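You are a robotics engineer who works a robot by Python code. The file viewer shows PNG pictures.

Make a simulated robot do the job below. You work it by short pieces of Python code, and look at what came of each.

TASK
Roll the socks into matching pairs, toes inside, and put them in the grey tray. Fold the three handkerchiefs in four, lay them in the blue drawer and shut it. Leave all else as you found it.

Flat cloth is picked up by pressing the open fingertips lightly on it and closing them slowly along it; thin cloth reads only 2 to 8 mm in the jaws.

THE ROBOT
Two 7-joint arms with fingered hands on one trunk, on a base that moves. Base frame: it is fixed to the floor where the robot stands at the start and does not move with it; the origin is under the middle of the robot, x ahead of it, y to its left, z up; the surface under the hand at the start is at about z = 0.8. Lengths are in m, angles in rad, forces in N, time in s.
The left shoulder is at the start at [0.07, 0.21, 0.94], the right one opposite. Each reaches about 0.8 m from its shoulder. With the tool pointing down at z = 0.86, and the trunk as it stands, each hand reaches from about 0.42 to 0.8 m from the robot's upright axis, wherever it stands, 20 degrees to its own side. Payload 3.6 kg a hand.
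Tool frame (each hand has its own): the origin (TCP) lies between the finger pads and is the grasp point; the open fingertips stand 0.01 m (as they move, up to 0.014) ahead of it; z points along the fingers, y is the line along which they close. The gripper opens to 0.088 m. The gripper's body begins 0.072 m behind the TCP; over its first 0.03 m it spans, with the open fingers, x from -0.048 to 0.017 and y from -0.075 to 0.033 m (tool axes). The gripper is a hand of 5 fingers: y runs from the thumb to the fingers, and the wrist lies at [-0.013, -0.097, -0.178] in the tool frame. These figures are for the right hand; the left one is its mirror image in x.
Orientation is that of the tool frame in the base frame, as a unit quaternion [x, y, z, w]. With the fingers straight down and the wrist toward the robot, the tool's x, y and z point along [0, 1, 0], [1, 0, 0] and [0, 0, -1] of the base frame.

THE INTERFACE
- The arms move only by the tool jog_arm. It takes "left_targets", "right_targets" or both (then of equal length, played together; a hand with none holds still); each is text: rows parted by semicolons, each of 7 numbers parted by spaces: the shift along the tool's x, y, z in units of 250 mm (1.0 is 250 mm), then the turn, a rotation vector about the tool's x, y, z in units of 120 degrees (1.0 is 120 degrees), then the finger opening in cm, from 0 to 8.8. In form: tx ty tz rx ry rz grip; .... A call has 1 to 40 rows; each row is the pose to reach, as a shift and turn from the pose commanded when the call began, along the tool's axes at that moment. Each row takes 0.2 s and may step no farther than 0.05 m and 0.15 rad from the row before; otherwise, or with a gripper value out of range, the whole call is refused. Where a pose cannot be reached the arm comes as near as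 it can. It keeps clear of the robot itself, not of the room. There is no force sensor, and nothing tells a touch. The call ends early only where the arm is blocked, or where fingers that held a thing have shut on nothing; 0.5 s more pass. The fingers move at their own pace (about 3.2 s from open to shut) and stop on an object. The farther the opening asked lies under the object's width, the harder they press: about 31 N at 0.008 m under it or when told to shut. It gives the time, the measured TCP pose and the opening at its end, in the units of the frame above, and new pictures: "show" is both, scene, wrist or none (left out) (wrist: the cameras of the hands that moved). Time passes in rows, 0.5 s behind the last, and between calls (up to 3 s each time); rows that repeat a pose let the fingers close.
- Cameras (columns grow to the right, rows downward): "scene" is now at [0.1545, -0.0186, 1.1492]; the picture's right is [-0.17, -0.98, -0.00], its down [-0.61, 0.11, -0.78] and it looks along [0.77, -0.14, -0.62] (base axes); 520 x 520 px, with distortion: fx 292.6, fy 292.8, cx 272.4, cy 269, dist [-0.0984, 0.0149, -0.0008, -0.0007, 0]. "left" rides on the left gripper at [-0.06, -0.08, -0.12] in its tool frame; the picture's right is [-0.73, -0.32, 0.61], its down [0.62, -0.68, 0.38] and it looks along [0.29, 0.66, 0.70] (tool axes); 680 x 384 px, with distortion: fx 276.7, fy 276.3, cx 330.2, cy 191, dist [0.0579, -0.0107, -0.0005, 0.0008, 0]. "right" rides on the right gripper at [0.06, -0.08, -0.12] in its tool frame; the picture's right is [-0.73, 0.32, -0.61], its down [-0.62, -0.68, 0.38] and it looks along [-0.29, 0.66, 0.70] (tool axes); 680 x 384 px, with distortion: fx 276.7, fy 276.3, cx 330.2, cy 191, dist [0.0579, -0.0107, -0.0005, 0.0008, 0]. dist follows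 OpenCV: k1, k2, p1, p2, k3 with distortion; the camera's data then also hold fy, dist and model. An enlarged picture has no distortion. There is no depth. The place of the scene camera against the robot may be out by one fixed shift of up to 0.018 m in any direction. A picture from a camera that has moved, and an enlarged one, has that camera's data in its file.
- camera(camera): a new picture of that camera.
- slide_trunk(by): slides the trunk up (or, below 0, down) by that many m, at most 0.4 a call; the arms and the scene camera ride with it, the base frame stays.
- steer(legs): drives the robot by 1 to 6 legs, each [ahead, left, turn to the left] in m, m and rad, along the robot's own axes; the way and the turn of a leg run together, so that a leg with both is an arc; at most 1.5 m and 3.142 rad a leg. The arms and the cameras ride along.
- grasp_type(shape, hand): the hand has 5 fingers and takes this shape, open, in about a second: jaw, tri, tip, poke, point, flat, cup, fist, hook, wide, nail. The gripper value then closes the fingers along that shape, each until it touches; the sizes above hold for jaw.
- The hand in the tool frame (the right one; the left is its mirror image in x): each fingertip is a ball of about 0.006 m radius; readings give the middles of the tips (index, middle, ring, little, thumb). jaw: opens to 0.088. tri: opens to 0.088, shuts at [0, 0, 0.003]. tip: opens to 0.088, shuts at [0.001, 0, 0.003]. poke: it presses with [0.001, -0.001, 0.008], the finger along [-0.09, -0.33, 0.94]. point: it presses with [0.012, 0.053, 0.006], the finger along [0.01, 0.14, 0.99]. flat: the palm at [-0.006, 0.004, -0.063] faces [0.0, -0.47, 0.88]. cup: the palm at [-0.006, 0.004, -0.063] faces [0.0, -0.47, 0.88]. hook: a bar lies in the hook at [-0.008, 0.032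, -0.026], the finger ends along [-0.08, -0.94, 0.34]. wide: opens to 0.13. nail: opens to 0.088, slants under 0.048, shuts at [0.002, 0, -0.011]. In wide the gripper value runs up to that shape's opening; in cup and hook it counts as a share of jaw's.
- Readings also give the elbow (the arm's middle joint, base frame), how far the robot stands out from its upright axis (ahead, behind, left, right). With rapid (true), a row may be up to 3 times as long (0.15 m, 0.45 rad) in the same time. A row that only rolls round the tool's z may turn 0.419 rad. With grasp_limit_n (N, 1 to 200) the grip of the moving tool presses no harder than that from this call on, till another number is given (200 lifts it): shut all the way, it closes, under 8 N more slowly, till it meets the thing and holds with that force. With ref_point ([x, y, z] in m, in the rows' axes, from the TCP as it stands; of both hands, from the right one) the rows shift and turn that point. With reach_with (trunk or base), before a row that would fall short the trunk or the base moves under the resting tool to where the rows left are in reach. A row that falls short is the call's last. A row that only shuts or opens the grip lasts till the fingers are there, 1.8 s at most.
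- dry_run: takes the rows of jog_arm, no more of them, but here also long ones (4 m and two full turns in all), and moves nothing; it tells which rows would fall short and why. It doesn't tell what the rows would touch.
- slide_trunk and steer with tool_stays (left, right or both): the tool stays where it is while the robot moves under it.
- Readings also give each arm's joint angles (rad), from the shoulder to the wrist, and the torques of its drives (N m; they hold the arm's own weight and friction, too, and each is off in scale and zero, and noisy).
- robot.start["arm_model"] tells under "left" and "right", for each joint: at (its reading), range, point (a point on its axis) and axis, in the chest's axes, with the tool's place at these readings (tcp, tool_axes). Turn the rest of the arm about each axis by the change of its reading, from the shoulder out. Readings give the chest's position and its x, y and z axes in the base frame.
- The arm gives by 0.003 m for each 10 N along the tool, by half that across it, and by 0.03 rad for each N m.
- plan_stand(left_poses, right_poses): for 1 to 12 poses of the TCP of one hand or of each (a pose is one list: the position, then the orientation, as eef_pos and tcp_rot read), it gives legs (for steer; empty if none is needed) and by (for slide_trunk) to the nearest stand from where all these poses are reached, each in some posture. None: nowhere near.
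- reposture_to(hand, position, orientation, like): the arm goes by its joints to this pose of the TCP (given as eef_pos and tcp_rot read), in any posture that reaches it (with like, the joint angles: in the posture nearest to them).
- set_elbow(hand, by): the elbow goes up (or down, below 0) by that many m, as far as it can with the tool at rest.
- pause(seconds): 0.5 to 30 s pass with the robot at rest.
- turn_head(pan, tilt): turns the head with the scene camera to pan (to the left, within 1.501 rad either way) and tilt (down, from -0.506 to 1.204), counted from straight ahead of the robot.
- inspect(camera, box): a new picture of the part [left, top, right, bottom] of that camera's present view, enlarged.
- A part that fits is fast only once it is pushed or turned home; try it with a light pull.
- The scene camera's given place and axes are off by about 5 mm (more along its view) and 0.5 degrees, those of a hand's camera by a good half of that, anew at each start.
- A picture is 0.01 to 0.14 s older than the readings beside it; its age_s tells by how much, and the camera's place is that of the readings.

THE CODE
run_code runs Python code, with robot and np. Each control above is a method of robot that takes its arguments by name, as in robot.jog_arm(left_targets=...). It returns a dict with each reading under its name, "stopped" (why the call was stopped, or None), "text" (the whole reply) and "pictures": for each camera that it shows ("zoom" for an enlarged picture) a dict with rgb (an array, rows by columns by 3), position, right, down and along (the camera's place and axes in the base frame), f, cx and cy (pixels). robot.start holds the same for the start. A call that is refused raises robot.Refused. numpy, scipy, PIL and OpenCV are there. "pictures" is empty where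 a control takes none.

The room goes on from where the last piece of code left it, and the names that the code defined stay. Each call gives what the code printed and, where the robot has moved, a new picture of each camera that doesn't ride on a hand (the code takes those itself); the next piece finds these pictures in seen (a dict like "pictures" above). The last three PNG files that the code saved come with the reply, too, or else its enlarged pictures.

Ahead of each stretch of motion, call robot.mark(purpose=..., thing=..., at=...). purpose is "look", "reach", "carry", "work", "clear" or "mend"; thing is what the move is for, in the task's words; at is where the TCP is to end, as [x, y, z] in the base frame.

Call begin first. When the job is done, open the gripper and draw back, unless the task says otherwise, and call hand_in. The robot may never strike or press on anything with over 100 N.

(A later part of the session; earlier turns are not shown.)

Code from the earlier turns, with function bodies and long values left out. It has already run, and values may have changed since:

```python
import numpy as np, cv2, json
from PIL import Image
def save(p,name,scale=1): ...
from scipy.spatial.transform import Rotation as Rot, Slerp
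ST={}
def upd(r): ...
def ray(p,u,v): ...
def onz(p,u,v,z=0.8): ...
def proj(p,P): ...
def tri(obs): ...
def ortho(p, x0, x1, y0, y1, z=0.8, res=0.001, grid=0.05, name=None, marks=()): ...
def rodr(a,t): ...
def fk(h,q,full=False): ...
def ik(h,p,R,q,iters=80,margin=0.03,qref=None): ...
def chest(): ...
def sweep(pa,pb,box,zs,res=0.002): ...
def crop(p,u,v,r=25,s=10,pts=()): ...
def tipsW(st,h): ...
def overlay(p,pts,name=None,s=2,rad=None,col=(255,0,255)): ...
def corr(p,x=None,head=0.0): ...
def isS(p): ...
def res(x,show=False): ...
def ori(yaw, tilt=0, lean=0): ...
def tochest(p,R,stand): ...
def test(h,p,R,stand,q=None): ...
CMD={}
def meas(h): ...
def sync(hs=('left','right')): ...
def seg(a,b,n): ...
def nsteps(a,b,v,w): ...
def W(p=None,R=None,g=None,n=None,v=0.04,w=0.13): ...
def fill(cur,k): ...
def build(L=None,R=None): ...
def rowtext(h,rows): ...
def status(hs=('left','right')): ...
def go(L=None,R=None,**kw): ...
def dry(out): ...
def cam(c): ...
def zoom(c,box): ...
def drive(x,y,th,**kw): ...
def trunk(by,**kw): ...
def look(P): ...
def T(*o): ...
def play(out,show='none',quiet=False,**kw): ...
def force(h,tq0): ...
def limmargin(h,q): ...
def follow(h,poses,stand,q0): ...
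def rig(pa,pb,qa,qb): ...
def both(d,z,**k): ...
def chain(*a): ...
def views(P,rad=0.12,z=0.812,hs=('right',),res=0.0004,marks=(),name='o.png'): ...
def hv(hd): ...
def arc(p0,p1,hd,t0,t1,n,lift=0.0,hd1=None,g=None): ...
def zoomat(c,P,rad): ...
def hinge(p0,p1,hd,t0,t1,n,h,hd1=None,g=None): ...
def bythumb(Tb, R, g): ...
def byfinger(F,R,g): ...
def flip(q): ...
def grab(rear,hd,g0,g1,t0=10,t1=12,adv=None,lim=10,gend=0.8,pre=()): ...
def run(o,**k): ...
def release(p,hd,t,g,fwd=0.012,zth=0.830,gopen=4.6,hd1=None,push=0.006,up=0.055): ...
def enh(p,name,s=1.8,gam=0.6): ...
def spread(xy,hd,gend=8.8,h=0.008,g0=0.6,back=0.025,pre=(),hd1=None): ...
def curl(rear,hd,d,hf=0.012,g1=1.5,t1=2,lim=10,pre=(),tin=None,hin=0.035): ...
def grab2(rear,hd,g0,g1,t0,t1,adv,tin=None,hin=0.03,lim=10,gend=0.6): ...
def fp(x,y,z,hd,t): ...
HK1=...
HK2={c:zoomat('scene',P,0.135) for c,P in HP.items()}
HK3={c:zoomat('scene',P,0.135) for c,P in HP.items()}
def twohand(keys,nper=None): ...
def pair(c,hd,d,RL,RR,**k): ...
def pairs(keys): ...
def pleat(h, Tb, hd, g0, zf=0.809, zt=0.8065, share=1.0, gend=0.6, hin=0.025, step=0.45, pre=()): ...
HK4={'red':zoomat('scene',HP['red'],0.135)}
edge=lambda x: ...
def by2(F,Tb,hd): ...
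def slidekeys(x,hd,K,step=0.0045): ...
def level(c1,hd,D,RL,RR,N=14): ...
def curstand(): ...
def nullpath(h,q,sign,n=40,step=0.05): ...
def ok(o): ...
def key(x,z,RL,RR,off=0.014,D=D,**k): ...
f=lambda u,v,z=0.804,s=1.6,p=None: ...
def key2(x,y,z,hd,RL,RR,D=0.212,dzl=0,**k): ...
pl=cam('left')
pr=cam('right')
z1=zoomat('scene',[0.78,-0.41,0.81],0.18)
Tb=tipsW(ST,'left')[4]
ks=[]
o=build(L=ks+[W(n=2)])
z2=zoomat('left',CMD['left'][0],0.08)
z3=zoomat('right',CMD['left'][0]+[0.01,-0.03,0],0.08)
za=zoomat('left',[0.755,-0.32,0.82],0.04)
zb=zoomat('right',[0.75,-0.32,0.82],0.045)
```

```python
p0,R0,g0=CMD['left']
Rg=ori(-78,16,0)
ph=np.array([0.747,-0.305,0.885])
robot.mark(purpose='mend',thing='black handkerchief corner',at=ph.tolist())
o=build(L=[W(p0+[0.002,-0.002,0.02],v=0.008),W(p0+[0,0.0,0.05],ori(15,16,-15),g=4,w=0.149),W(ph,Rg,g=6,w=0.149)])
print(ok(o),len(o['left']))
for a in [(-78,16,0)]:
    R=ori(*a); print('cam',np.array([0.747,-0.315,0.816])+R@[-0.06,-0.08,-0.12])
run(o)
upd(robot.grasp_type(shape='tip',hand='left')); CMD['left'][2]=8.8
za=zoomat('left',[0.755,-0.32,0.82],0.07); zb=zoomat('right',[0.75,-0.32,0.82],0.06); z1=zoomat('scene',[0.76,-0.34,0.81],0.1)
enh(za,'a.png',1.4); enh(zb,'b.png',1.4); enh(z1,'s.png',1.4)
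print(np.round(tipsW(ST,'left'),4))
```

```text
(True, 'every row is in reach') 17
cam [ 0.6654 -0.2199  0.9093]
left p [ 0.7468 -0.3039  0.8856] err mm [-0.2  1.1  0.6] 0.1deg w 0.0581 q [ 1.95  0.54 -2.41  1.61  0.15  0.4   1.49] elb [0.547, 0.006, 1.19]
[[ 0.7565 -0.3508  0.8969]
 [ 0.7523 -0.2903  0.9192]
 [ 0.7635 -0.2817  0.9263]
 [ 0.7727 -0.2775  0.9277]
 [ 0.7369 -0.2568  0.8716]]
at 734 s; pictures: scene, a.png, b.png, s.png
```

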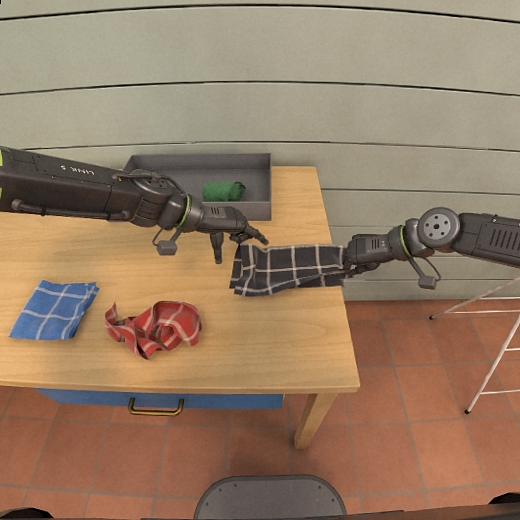

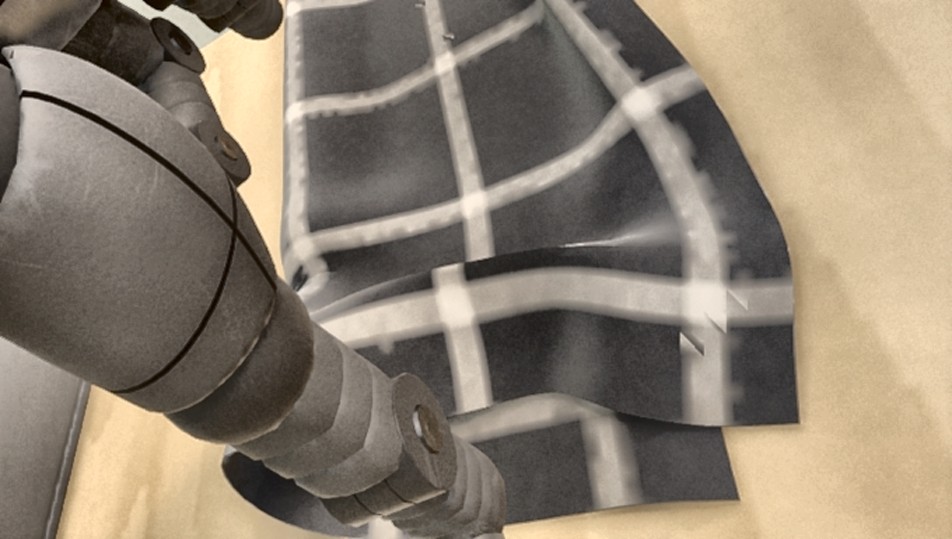

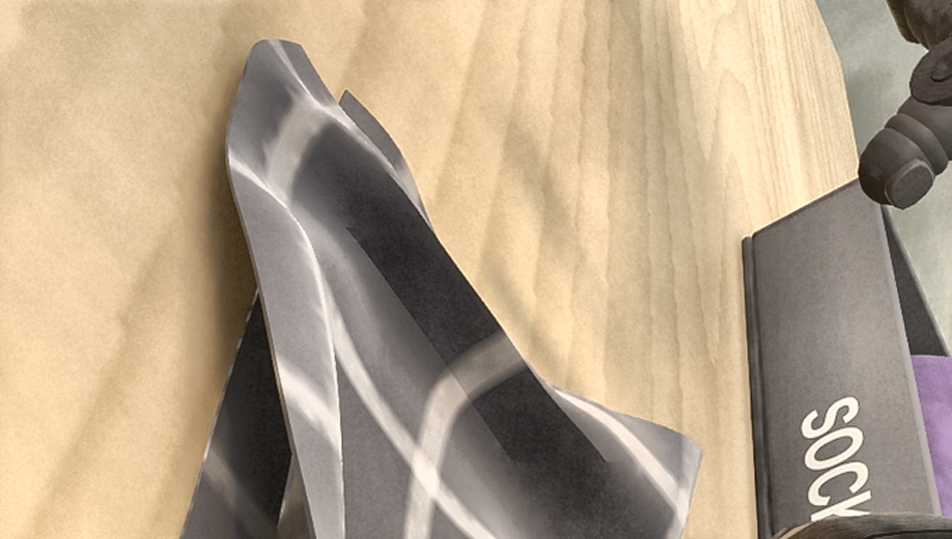

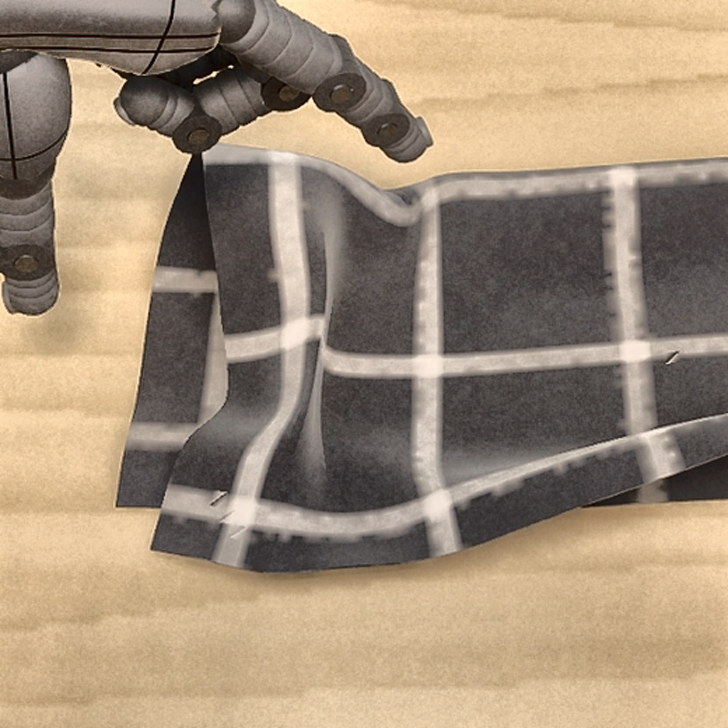

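```python
print('top corner'); C=T((za,799,423,1.4),(z1,151,549,1.4))
print('low corner'); C0=T((za,738,498,1.4),(z1,116,506,1.4))
print('cross'); C1=T((za,707,303,1.4),(z1,240,514,1.4))
print('cross2'); T((za,641,103,1.4),(z1,436,507,1.4))
print('cross b4 s1'); T((za,453,308,1.4),(z1,297,332,1.4))
print('cross b4 s2'); T((za,474,205,1.4),(z1,428,364,1.4))
print('cross b4 s3'); T((za,443,62,1.4),(z1,634,352,1.4))
print('side edge b5'); T((za,710,424,1.4),(z1,166,500,1.4))
print('side edge b4'); T((za,472,410,1.4),(z1,224,348,1.4))
print('side edge hump'); T((za,570,393,1.4),(z1,222,412,1.4))
print('hem s1'); T((za,794,297,1.4),(z1,228,565,1.4))
print('b3 s2'); T((za,304,246,1.4),(z1,430,190,1.4))
print('b3 s3'); T((za,297,110,1.4),(z1,622,178,1.4))
```

```text
top corner
[ 0.7065 -0.2791  0.8012] [2.8 2.8]
low corner
[ 0.7219 -0.2697  0.8007] [2.6 2.6]
cross
[ 0.7129 -0.3034  0.8063] [2.2 2.2]
cross2
[ 0.7092 -0.3552  0.8099] [1.7 1.7]
cross b4 s1
[ 0.7707 -0.3208  0.8122] [1.9 1.9]
cross b4 s2
[ 0.7664 -0.3569  0.8006] [2.1 2.1]
cross b4 s3
[ 0.7671 -0.4154  0.802 ] [1. 1.]
side edge b5
[ 0.7223 -0.2831  0.8013] [2.7 2.7]
side edge b4
[ 0.7752 -0.2998  0.8022] [1.8 1.8]
side edge hump
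[ 0.7512 -0.2982  0.8008] [3.4 3.4]
hem s1
[ 0.6972 -0.2996  0.8049] [2.6 2.6]
b3 s2
[ 0.8228 -0.3615  0.8126] [2.4 2.4]
b3 s3
[ 0.823  -0.418   0.8154] [1.2 1.2]
at 734 s; pictures: none, as the robot has not moved
```

```python
p0,R0,g0=CMD['right']; F=tipsW(ST,'right')[0]; print(F)
robot.mark(purpose='clear',thing='black handkerchief',at=[0.76,-0.60,0.87])
ks=[]
for s in np.arange(1,6)/5:
    g=2.6*s; ks.append(W(p0-R0[:,1]*g/200+s*np.array([-0.004,-0.002,0]),R0,g))
pe=ks[-1]['p']
ks+=[W(pe+[-0.012,-0.010,0.006],v=0.006),W(pe+[-0.018,-0.028,0.022],g=3.5,v=0.010),W([0.745,-0.60,0.87],ori(75,28,-8),g=6,v=0.02)]
Lk=[W()]*6+[W([0.74,-0.25,0.91],v=0.015),W([0.735,-0.20,0.94],ori(-78,25,0),v=0.02)]
o=build(R=ks,L=Lk); print(ok(o),len(o['left']))
run(o)
upd(robot.grasp_type(shape='jaw',hand='right')); CMD['right'][2]=8.8
zb=zoomat('right',[0.77,-0.53,0.80],0.10); z1=zoomat('scene',[0.77,-0.42,0.81],0.17); za=zoomat('left',[0.77,-0.42,0.81],0.14)
enh(za,'a.png',1.4); enh(zb,'b.png',1.4); enh(z1,'s.png',1.4)
```

```text
[ 0.7271 -0.5283  0.8253]
(True, 'every row is in reach') 16
left p [ 0.735  -0.1983  0.94  ] err mm [0.  1.7 0. ] 0.2deg w 0.0814 q [ 1.92  0.97 -2.22  1.68 -0.16  0.64  1.6 ] elb [0.476, 0.109, 1.161]
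right p [ 0.7447 -0.599   0.8698] err mm [-0.3  1.  -0.2] 0.3deg w 0.0592 q [ 1.28  1.09 -1.57  1.4   2.72 -0.87 -1.71] elb [0.41, -0.808, 1.064]
at 739 s; pictures: scene, a.png, b.png, s.png
```

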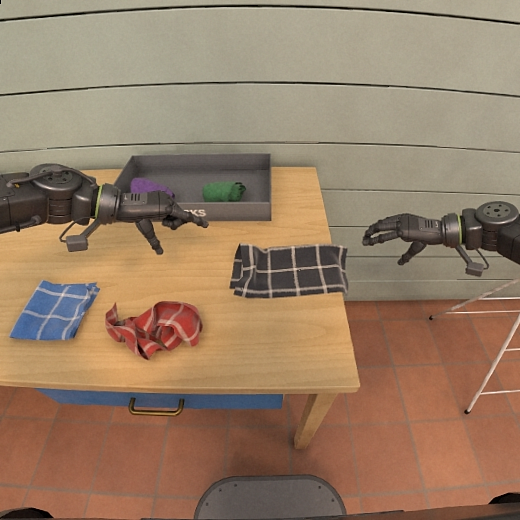

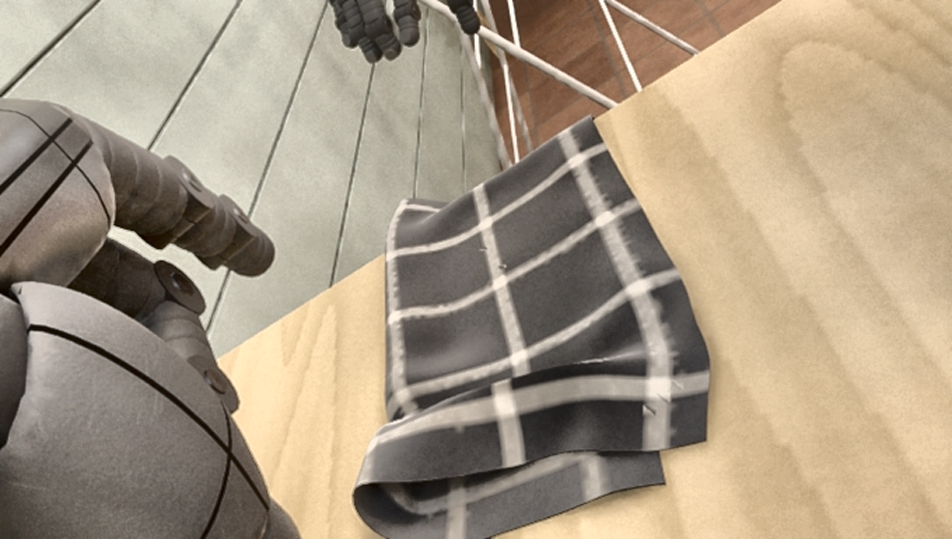

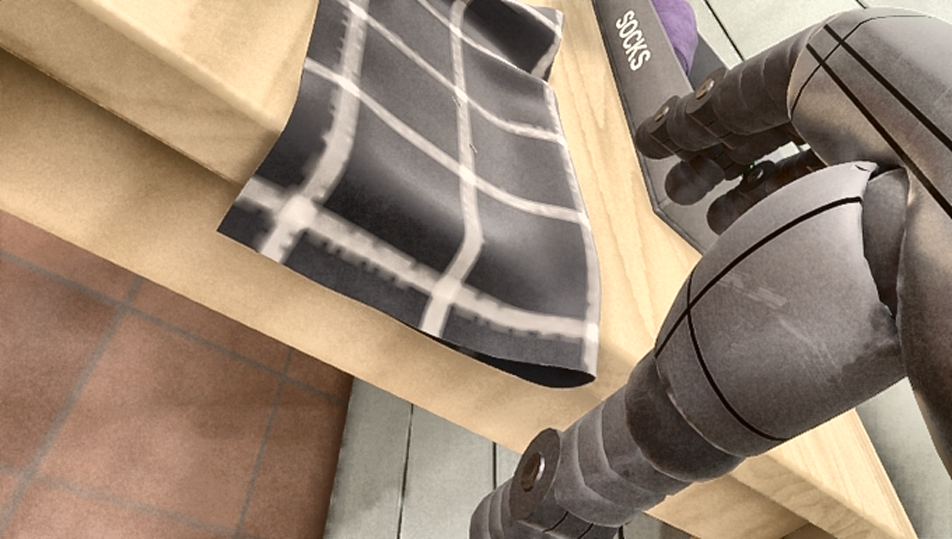

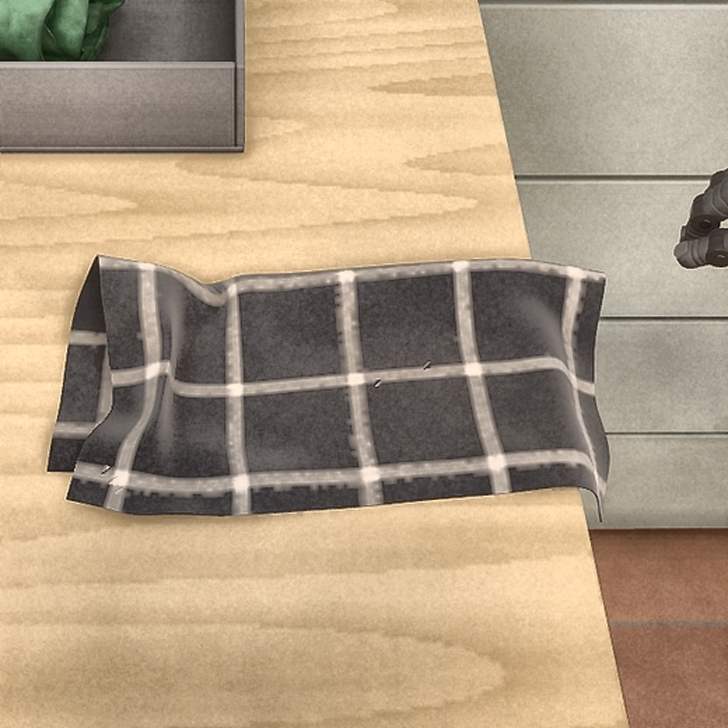

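```python
print('near corner'); E0=T((zb,217,231,1.4),(z1,602,521,1.4))
print('cross'); E1=T((zb,443,293,1.4),(z1,574,378,1.4))
print('edge b4'); E2=T((zb,430,334,1.4),(z1,595,388,1.4))
print('far corner'); E3=T((zb,596,374,1.4),(z1,606,277,1.4))
print('b4 s4'); T((zb,468,178,1.4),(z1,472,370,1.4))
print('b5 s4'); T((zb,347,87,1.4),(z1,497,463,1.4))
g=lambda u,v,z=0.805: np.round(onz(z1,u/1.4-0.14,v/1.4-0.14,z),4)
print(g(67,499),g(48,471),g(240,515),g(372,505),g(500,496),g(578,488,0.802),g(530,258,0.802),g(630,727,0.802),g(357,379))
st=curstand()
for yaw,lean in [(75,0),(75,-10),(80,-10),(85,-15),(87,-20),(87,-10)]:
    P=[((0.762,-0.55,0.80),40),((0.762,-0.525,0.80),40),((0.764,-0.51,0.86),25),((0.768,-0.44,0.915),0),((0.77,-0.35,0.89),-25),((0.772,-0.295,0.835),-40)]
    poses=[(np.array(p),ori(yaw,t,lean)) for p,t in P]
    Q,E=follow('right',poses,st,ST['right_joint angles']); print(yaw,lean,np.round(E*1000).astype(int),'q5',np.round(Q[:,4],2),'q6',np.round(Q[:,5],2),'q7',np.round(Q[:,6],2))
```

```text
near corner
[ 0.7004 -0.5284  0.7665] [2.7 2.7]
cross
[ 0.7729 -0.5275  0.7855] [2.9 2.9]
edge b4
[ 0.7739 -0.54    0.7769] [2.3 2.3]
far corner
[ 0.8261 -0.5525  0.8053] [0.2 0.2]
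b4 s4
[ 0.7721 -0.4746  0.7987] [1.4 1.4]
b5 s4
[ 0.7114 -0.475   0.8022] [2.1 2.1]
[ 0.7048 -0.2808  0.805 ] [ 0.7209 -0.2721  0.805 ] [ 0.691  -0.3565  0.805 ] [ 0.6925 -0.4149  0.805 ] [ 0.6935 -0.4722  0.805 ] [ 0.6977 -0.5089  0.802 ] [ 0.8462 -0.518   0.802 ] [ 0.5812 -0.5025  0.802 ] [ 0.7664 -0.4174  0.805 ]
75 0 [ 0  0  0  0  0 10] q5 [2.82 2.81 2.56 2.19 2.1  1.99] q6 [-1.13 -1.05 -0.86 -0.88 -1.11 -1.38] q7 [-1.88 -1.86 -1.45 -0.81 -0.55 -0.66]
75 -10 [0 0 0 0 0 0] q5 [2.82 2.81 2.49 2.05 1.99 2.  ] q6 [-0.9  -0.83 -0.64 -0.68 -0.95 -1.22] q7 [-1.98 -1.97 -1.49 -0.72 -0.47 -0.58]
80 -10 [0 0 0 0 0 0] q5 [2.81 2.8  2.51 2.07 1.96 1.95] q6 [-1.04 -0.96 -0.76 -0.76 -0.98 -1.21] q7 [-2.   -1.98 -1.56 -0.85 -0.55 -0.63]
85 -15 [0 0 0 0 0 0] q5 [2.8  2.79 2.51 2.03 1.87 1.85] q6 [-1.07 -0.99 -0.78 -0.74 -0.93 -1.12] q7 [-2.07 -2.05 -1.66 -0.94 -0.6  -0.63]
87 -20 [0 0 0 0 0 0] q5 [2.82 2.81 2.52 1.99 1.81 1.8 ] q6 [-1.02 -0.94 -0.72 -0.65 -0.83 -1.02] q7 [-2.14 -2.13 -1.74 -0.97 -0.59 -0.6 ]
87 -10 [0 0 0 0 0 0] q5 [2.81 2.81 2.56 2.15 1.97 1.94] q6 [-1.23 -1.15 -0.92 -0.85 -1.   -1.18] q7 [-2.03 -2.02 -1.66 -1.03 -0.69 -0.72]
at 739 s; pictures: none, as the robot has not moved
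```

```python
def tk(x,d,z,g,t,yaw=82,lean=-10,**k):
    R=ori(yaw,t,lean); Tb=np.array([x,edge(x)+d,z]); return W(bythumb(Tb,R,g),R,g,**k)
xg=0.768
robot.mark(purpose='reach',thing='black handkerchief end',at=[0.768,-0.528,0.812])
Rk=[tk(xg,-0.075,0.775,7.4,44,v=0.02),tk(xg,-0.048,0.757,7.4,48,v=0.012),tk(xg,-0.020,0.758,7.4,48,v=0.008)]
Lk=[W([0.70,-0.10,0.95],v=0.025),W([0.675,-0.04,0.95],ori(-78,15,0),g=6,v=0.025)]
o=build(R=Rk,L=Lk); print(ok(o),len(o['left']))
run(o,grasp_limit_n=12)
zb=zoomat('right',[0.77,-0.53,0.79],0.07); z1=zoomat('scene',[0.77,-0.53,0.79],0.09)
enh(zb,'b.png',1.4); enh(z1,'s.png',1.4); print(np.round(tipsW(ST,'right'),4))
```

```text
(True, 'every row is in reach') 12
left p [ 0.6748 -0.039   0.9503] err mm [-0.2  1.   0.3] 0.3deg w 0.0611 q [ 2.06  1.37 -2.18  1.71 -0.61  1.05  1.82] elb [0.373, 0.17, 1.135]
right p [ 0.7716 -0.5064  0.7917] err mm [0.1 0.2 0.1] 0.2deg w 0.0744 q [ 0.74  0.61 -0.84  0.94  2.53 -1.17 -1.92] elb [0.445, -0.709, 0.928]
[[ 0.7711 -0.4743  0.8209]
 [ 0.7852 -0.4778  0.8223]
 [ 0.7973 -0.4838  0.8268]
 [ 0.8067 -0.4969  0.8377]
 [ 0.769  -0.5325  0.7573]]
at 742 s; pictures: scene, b.png, s.png
```

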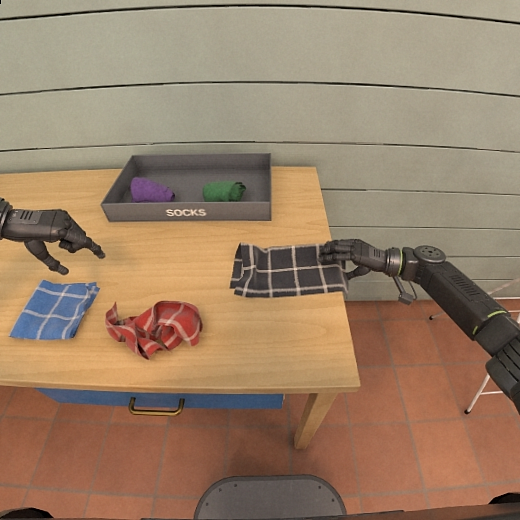

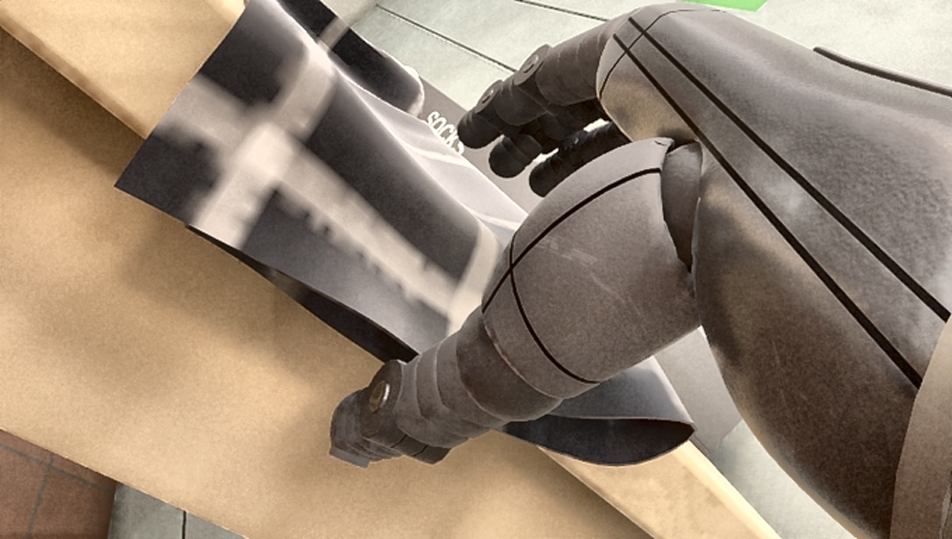

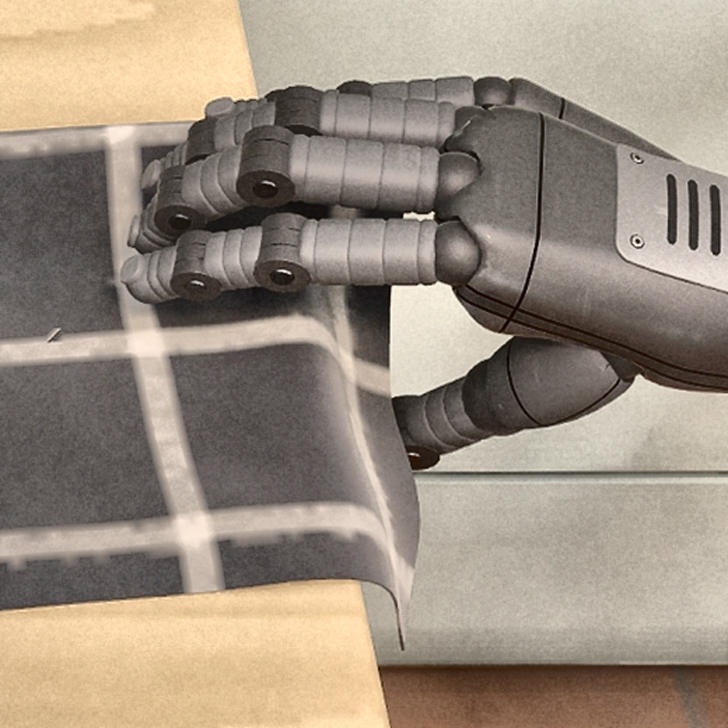

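```python
robot.mark(purpose='reach',thing='black handkerchief end',at=[0.768,-0.524,0.816])
Rk=[tk(xg,-0.013,0.760,7.2,48,v=0.005)]
for s in np.arange(1,15)/14:
    Rk.append(tk(xg,-0.013-0.003*s,0.760+0.049*s,7.2-6.7*s,48-3*s))
Rk.append(W(g=0.0,n=3))
o=build(R=Rk); print(ok(o),len(o['right']))
run(o,grasp_limit_n=12)
zb=zoomat('right',[0.77,-0.52,0.81],0.08); z1=zoomat('scene',[0.77,-0.50,0.81],0.11)
enh(zb,'b.png',1.4); enh(z1,'s.png',1.4); print(np.round(tipsW(ST,'right'),4))
```

```text
(True, 'every row is in reach') 19
right p [ 0.7681 -0.5247  0.8167] err mm [-0.2  0.3 -0.1] 0.1deg w 0.0033 q [ 0.75  0.7  -0.83  1.06  2.49 -1.13 -1.83] elb [0.436, -0.731, 0.941]
[[ 0.7628 -0.5164  0.818 ]
 [ 0.7793 -0.5215  0.8202]
 [ 0.7907 -0.5294  0.8202]
 [ 0.8008 -0.5385  0.8297]
 [ 0.7666 -0.5275  0.8119]]
at 747 s; pictures: scene, b.png, s.png
```

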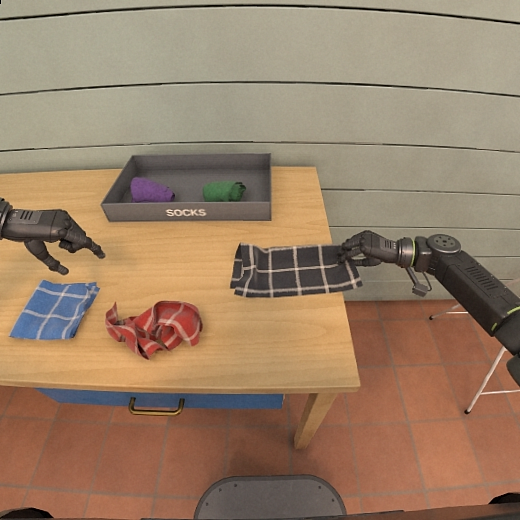

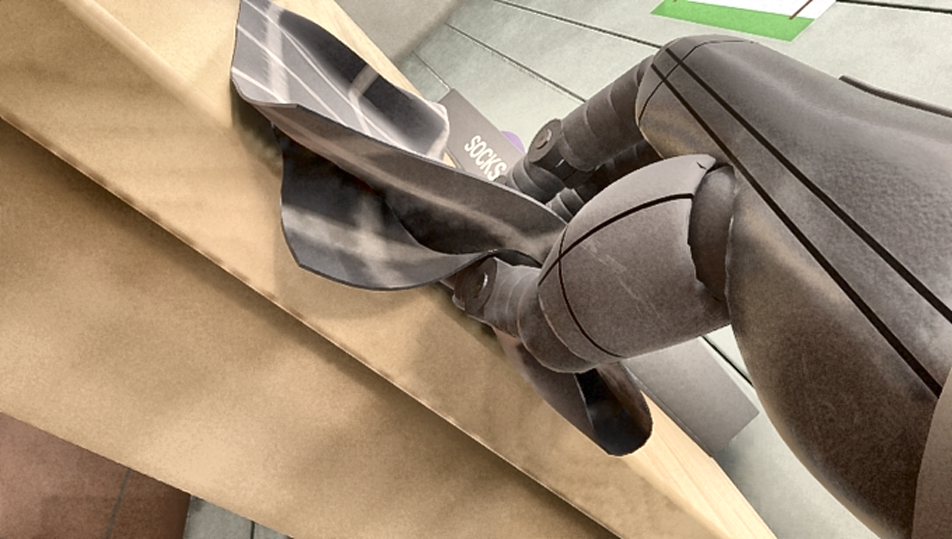

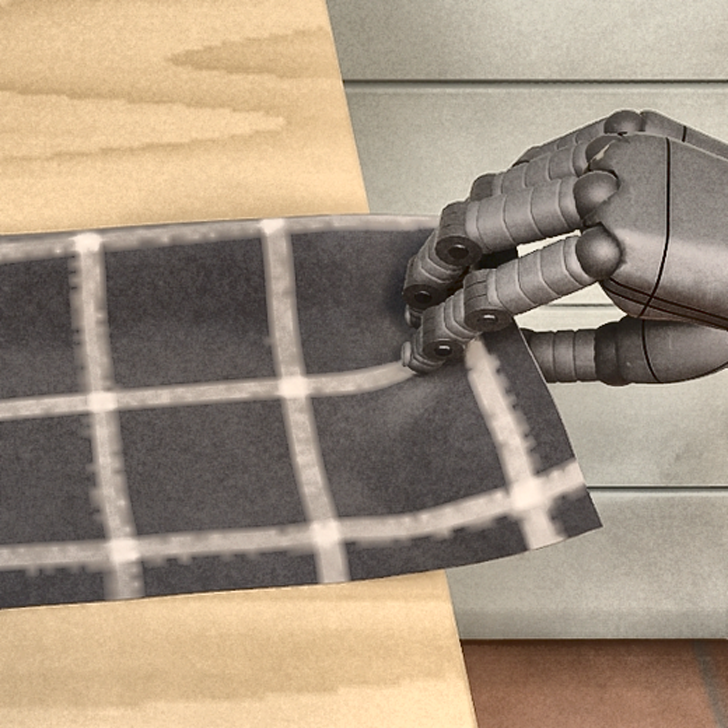

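```python
Rg=CMD['right'][1].copy()
rx=lambda a:Rot.from_euler('x',a,degrees=True).as_matrix()@Rg
robot.mark(purpose='work',thing='black handkerchief',at=[0.768,-0.313,0.838])
P=[(-0.519,0.848,-10),(-0.494,0.881,-25),(-0.45,0.897,-45),(-0.402,0.890,-62),(-0.364,0.871,-75),(-0.338,0.853,-82)]
o=build(R=[W([0.768,y,z],rx(a),v=0.013) for y,z,a in P]); print(ok(o),len(o['right']))
run(o)
zb=zoomat('right',[0.77,-0.36,0.82],0.10); z1=zoomat('scene',[0.77,-0.36,0.82],0.13); za=zoomat('left',[0.77,-0.36,0.82],0.11)
enh(zb,'b.png',1.4); enh(z1,'s.png',1.4); enh(za,'a.png',1.4); print(np.round(tipsW(ST,'right'),4))
```

```text
(True, 'every row is in reach') 22
right p [ 0.768 -0.337  0.853] err mm [0. 1. 0.] 0.2deg w 0.0033 q [ 1.58  0.08 -1.79  1.25  1.39 -1.25 -0.47] elb [0.568, -0.552, 1.108]
[[ 0.7658 -0.3331  0.8454]
 [ 0.7792 -0.3331  0.8503]
 [ 0.7904 -0.3344  0.8588]
 [ 0.8007 -0.3261  0.8685]
 [ 0.7683 -0.3413  0.855 ]]
at 752 s; pictures: scene, b.png, s.png, a.png
```

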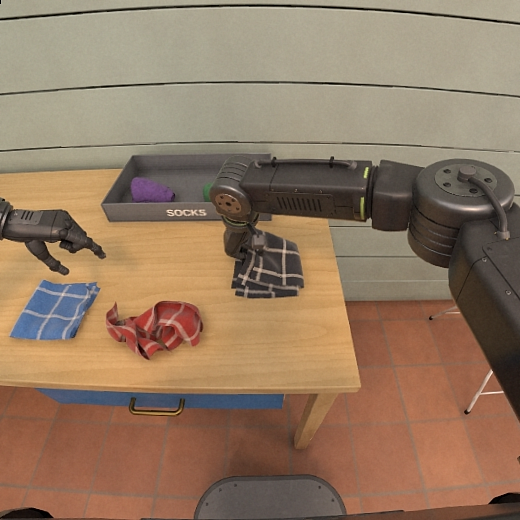

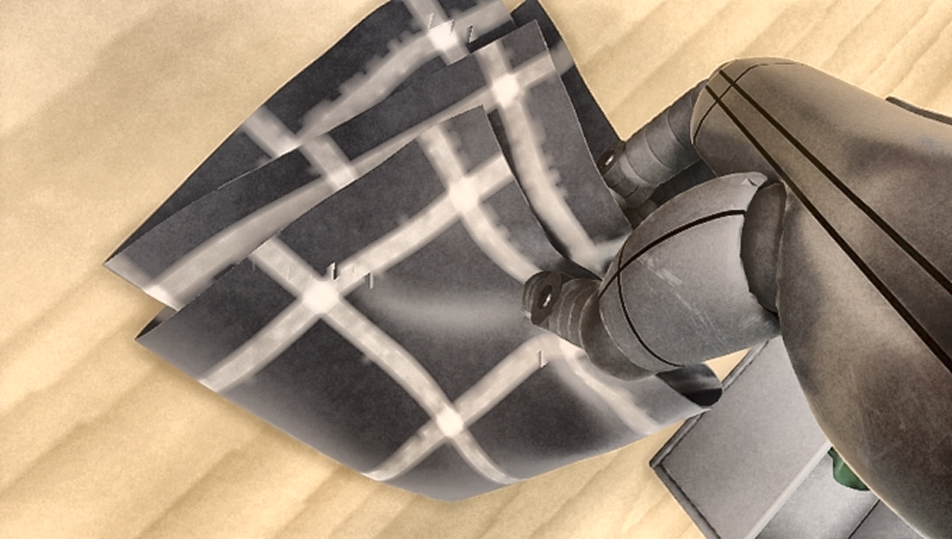

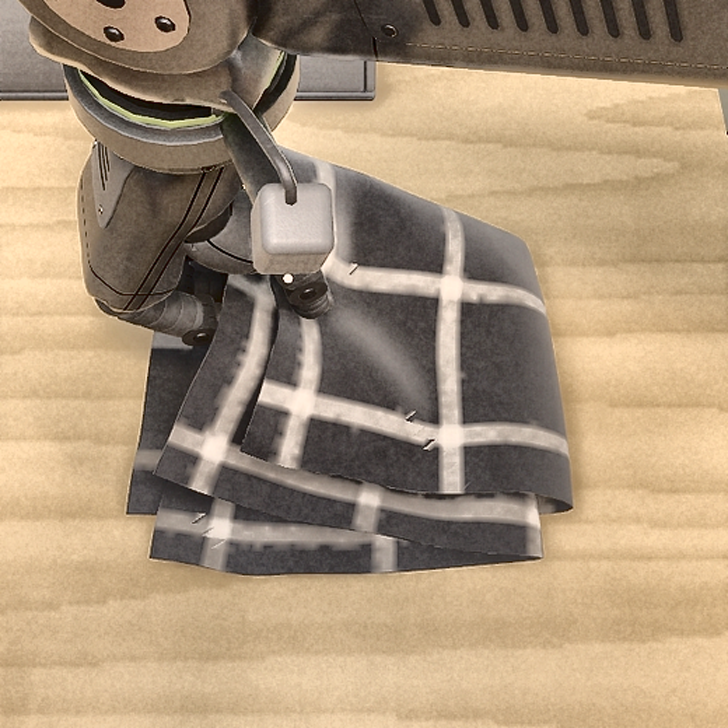

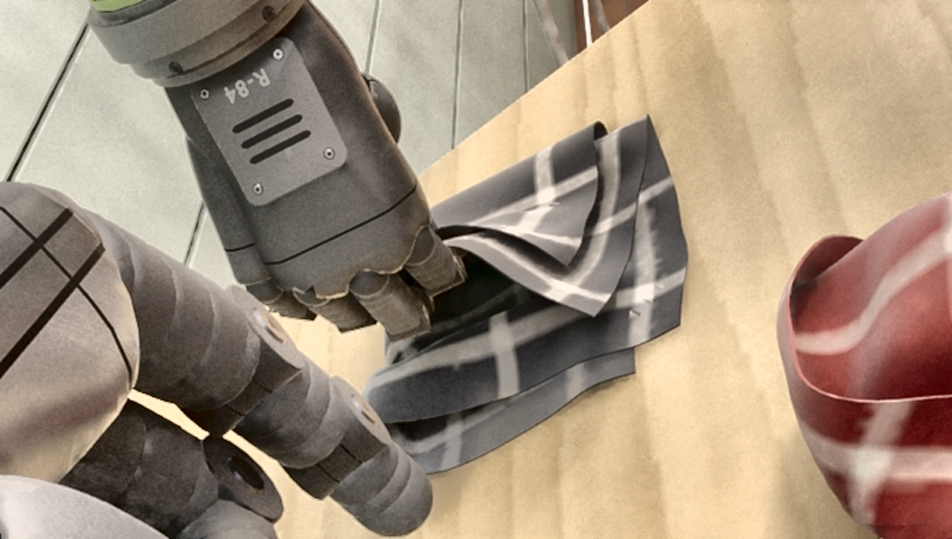

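```python
print('outer top corner'); T((zb,484,105,1.4),(z1,240,451,1.4),(za,568,265,1.4))
print('inner top corner'); T((zb,538,21,1.4),(z1,153,474,1.4),(za,595,316,1.4))
print('2nd'); T((z1,149,557,1.4),(za,680,324,1.4))
print('bottom'); T((z1,126,514,1.4),(za,635,373,1.4))
print('spine outer near'); T((zb,136,338,1.4),(z1,574,506,1.4),(za,600,122,1.4))
print('spine inner near'); T((zb,104,262,1.4),(z1,544,554,1.4),(za,648,116,1.4))
print('spine far'); T((zb,450,500,1.4),(z1,524,240,1.4))
print('cross b2s4'); T((zb,449,423,1.4),(z1,451,289,1.4))
print('tube end'); T((zb,708,408,1.4),(z1,270,150,1.4))
```

```text
outer top corner
[ 0.7266 -0.3152  0.8259] [1.3 2.2 1.2]
inner top corner
[ 0.7217 -0.2852  0.8214] [1.4 2.4 1.3]
2nd
[ 0.7021 -0.2818  0.802 ] [1.9 1.9]
bottom
[ 0.7223 -0.2735  0.8008] [1.6 1.6]
spine outer near
[ 0.7109 -0.4287  0.8071] [2.4 1.6 1.5]
spine inner near
[ 0.6921 -0.416   0.8035] [2.9 2.9 2.3]
spine far
[ 0.8227 -0.4235  0.8273] [1.3 1.3]
cross b2s4
[ 0.7791 -0.3906  0.8483] [0.6 0.6]
tube end
[ 0.8168 -0.3326  0.8835] [2.9 2.9]
at 752 s; pictures: none, as the robot has not moved
```

```python
pe=np.array([0.763,-0.324,0.836]); Re=rx(-82)
robot.mark(purpose='work',thing='black handkerchief',at=pe.tolist())
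run(build(R=[W(pe,Re,v=0.007)]))
Tb=tipsW(ST,'right')[4]; F=tipsW(ST,'right')[0]; print(Tb,F)
robot.mark(purpose='clear',thing='black handkerchief',at=[0.74,-0.30,0.93])
ks=[]
for s in np.arange(1,13)/12:
    g=0.3+5.2*s; span=g/100+0.0125; zt=Tb[2]+(0.831-Tb[2])*s; zf=0.8295
    t=np.degrees(np.arcsin((zf-zt)/span)); t=max(t,-37); R=rx(t-45)
    ks.append(W(bythumb(np.array([Tb[0],Tb[1],zt]),R,g),R,g,w=0.149))
pe=ks[-1]['p']
ks+=[W(pe+[0,0.002,0.02],v=0.008),W(pe+[-0.01,-0.02,0.09],ori(70,10,-10),g=6.5,v=0.02)]
o=build(R=ks); print(ok(o),len(o['right']))
run(o)
zb=zoomat('right',[0.77,-0.35,0.82],0.10); z1=zoomat('scene',[0.77,-0.35,0.82],0.13); za=zoomat('left',[0.77,-0.35,0.82],0.11)
enh(zb,'b.png',1.4); enh(z1,'s.png',1.4); enh(za,'a.png',1.4)
```

```text
right p [ 0.763  -0.3236  0.8362] err mm [0.  0.4 0.2] 0.2deg w 0.0033 q [ 1.55  0.04 -1.8   1.22  1.36 -1.23 -0.45] elb [0.568, -0.54, 1.097]
[ 0.7633 -0.3279  0.8383] [ 0.7607 -0.3197  0.8286]
(True, 'every row is in reach') 20
right p [ 0.7561 -0.3128  0.9224] err mm [-0.   1.2  0.1] 0.4deg w 0.0651 q [ 1.46  0.49 -1.51  1.65  1.38 -0.75 -0.12] elb [0.537, -0.674, 1.08]
at 758 s; pictures: scene, b.png, s.png, a.png
```

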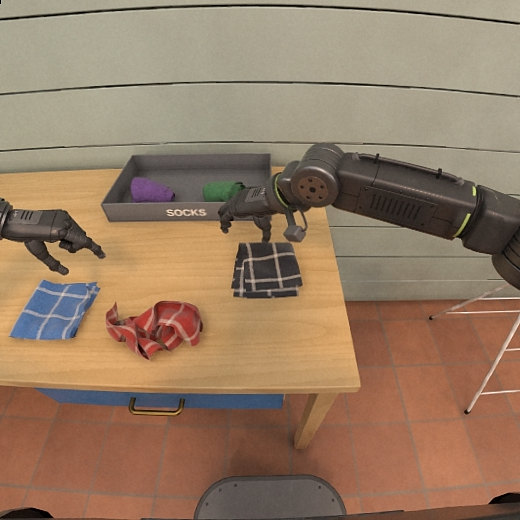

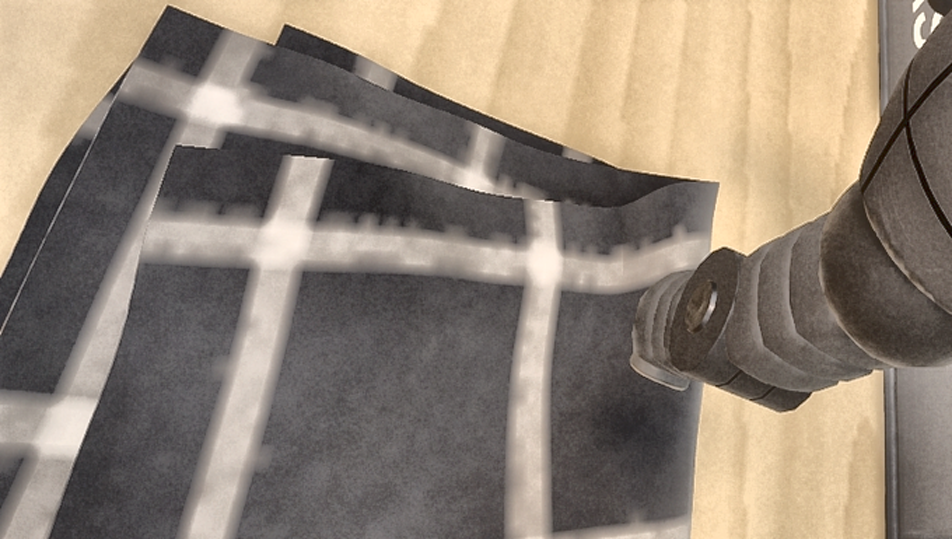

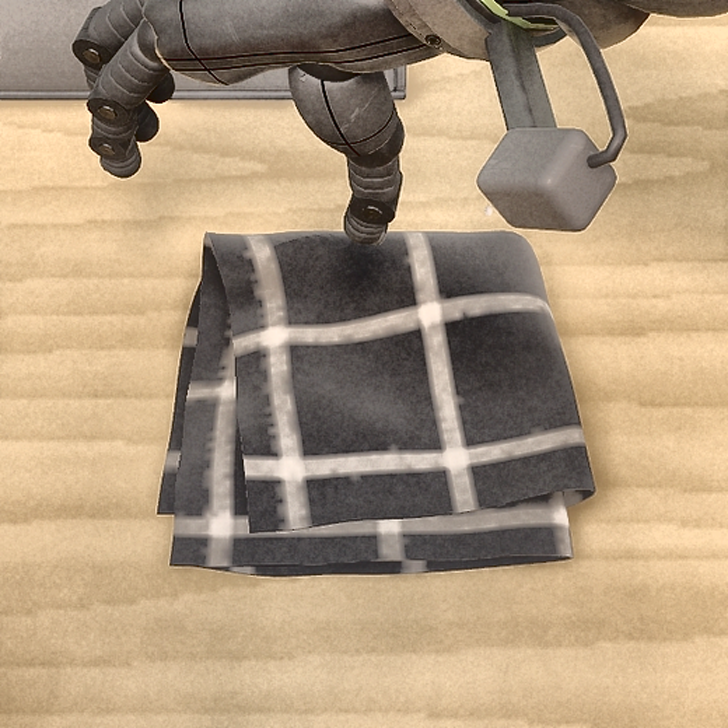

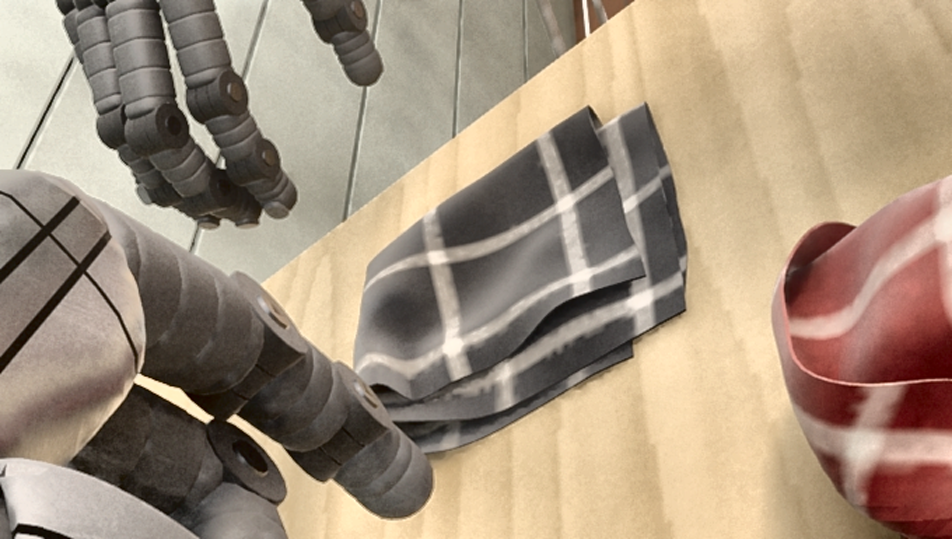

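```python
Pc=[0.64,-0.14,0.83]
z1=zoomat('scene',Pc,0.12); za=zoomat('left',[0.655,-0.10,0.83],0.09); pl=cam('left'); pr=cam('right')
enh(z1,'s.png',1.8,0.7); enh(pl,'l.png',1.6,0.7); enh(za,'a.png',1.4,0.7)
print(np.round(proj(pr,np.array(Pc))), np.round(proj(pl,np.array([[0.666,-0.056,0.846]]))*1.6), np.round(proj(z1,np.array([[0.666,-0.056,0.846]]))*1.8))
```

```text
[[135.  27.]] [[696. 452.]] [[153. 355.]]
at 758 s; pictures: s.png, l.png, a.png
```

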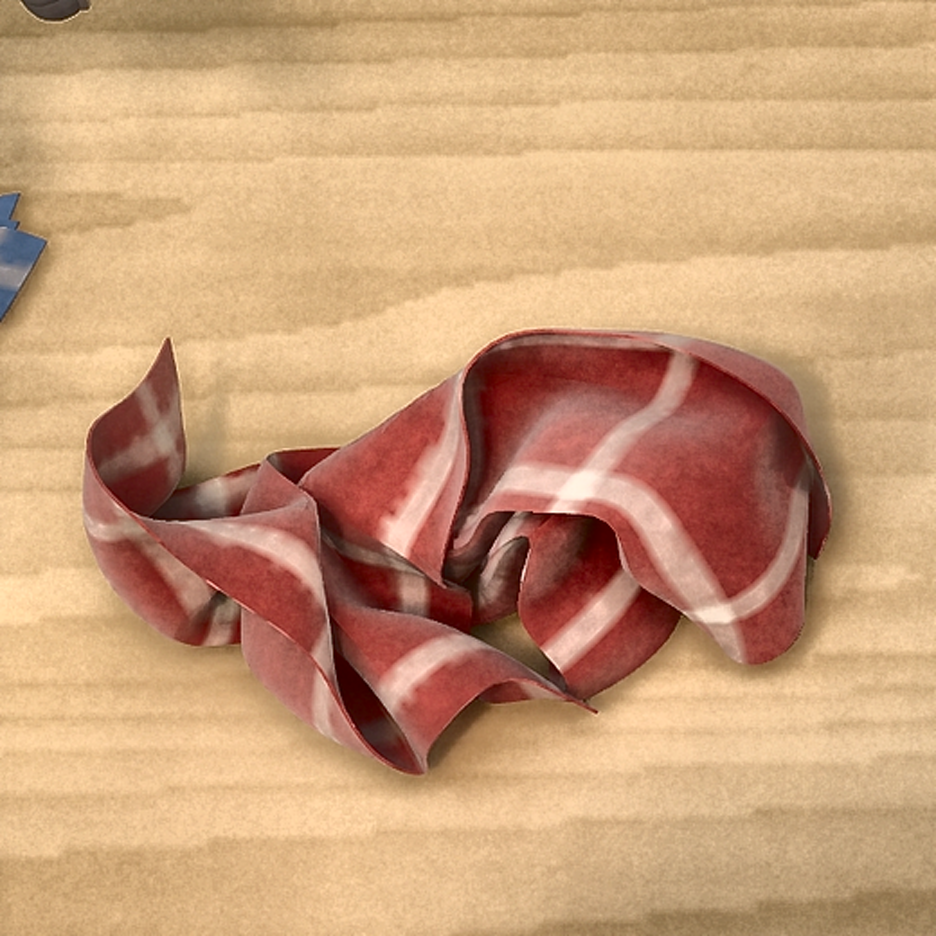

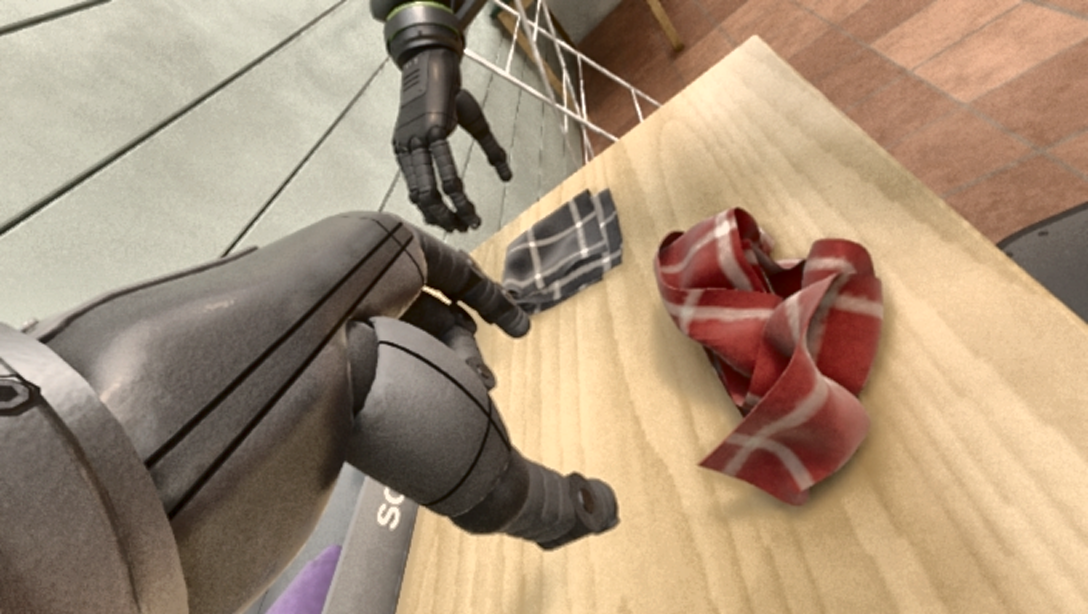

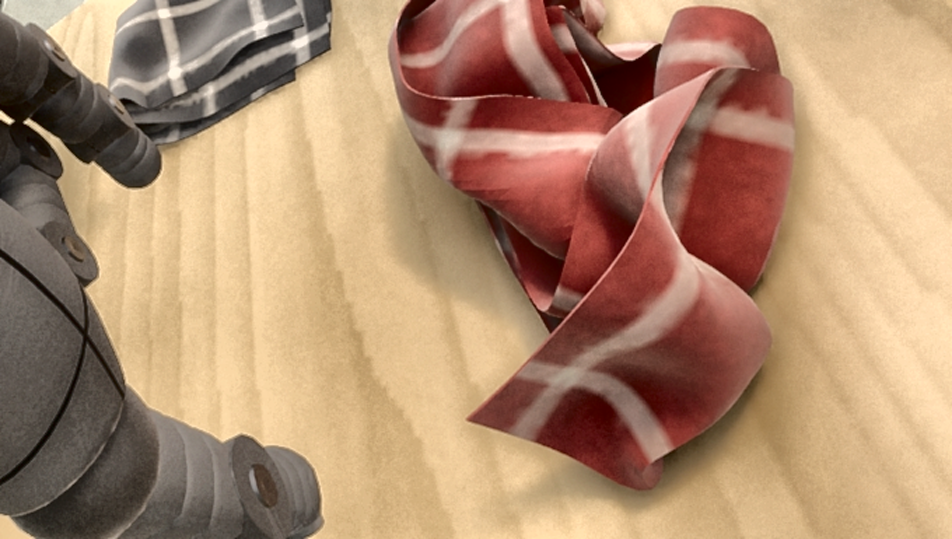

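```python
print('R1'); R1=T((z1,168,338,1.8),(za,467,420,1.4))
print('R1 cross'); R1c=T((z1,160,440,1.8),(za,570,378,1.4))
ims=[]
for i,H in enumerate([HK1,HK2,HK3,HK4]):
    p=H['red']; print(i,p['rgb'].shape,np.round(p['position'],3))
    enh(p,'t.png',1.4,0.7); ims.append(np.array(Image.open('t.png'))[:728,:728])
import os; os.remove('t.png')
def pad(a):
    b=np.zeros((728,728,3),np.uint8); b[:a.shape[0],:a.shape[1]]=a; return b
Image.fromarray(np.hstack([pad(ims[0]),pad(ims[1])])).save('a.png'); Image.fromarray(np.hstack([pad(ims[2]),pad(ims[3])])).save('b.png')
zb=zoomat('right',[0.61,-0.17,0.83],0.09); enh(zb,'c.png',1.4,0.7); print(z1['position'])
ZR_s,ZR_l,ZR_r=z1,za,zb
```

```text
R1
[ 0.6724 -0.0545  0.8399] [2.8 2.8]
R1 cross
[ 0.6448 -0.0582  0.8349] [2.7 2.7]
0 (520, 520, 3) [ 0.414 -0.08   1.307]
1 (520, 520, 3) [ 0.436 -0.086  1.262]
2 (520, 520, 3) [0.304 0.102 1.296]
3 (520, 520, 3) [ 0.339 -0.333  1.296]
[ 0.3391 -0.3307  1.296 ]
at 758 s; pictures: a.png, b.png, c.png
```

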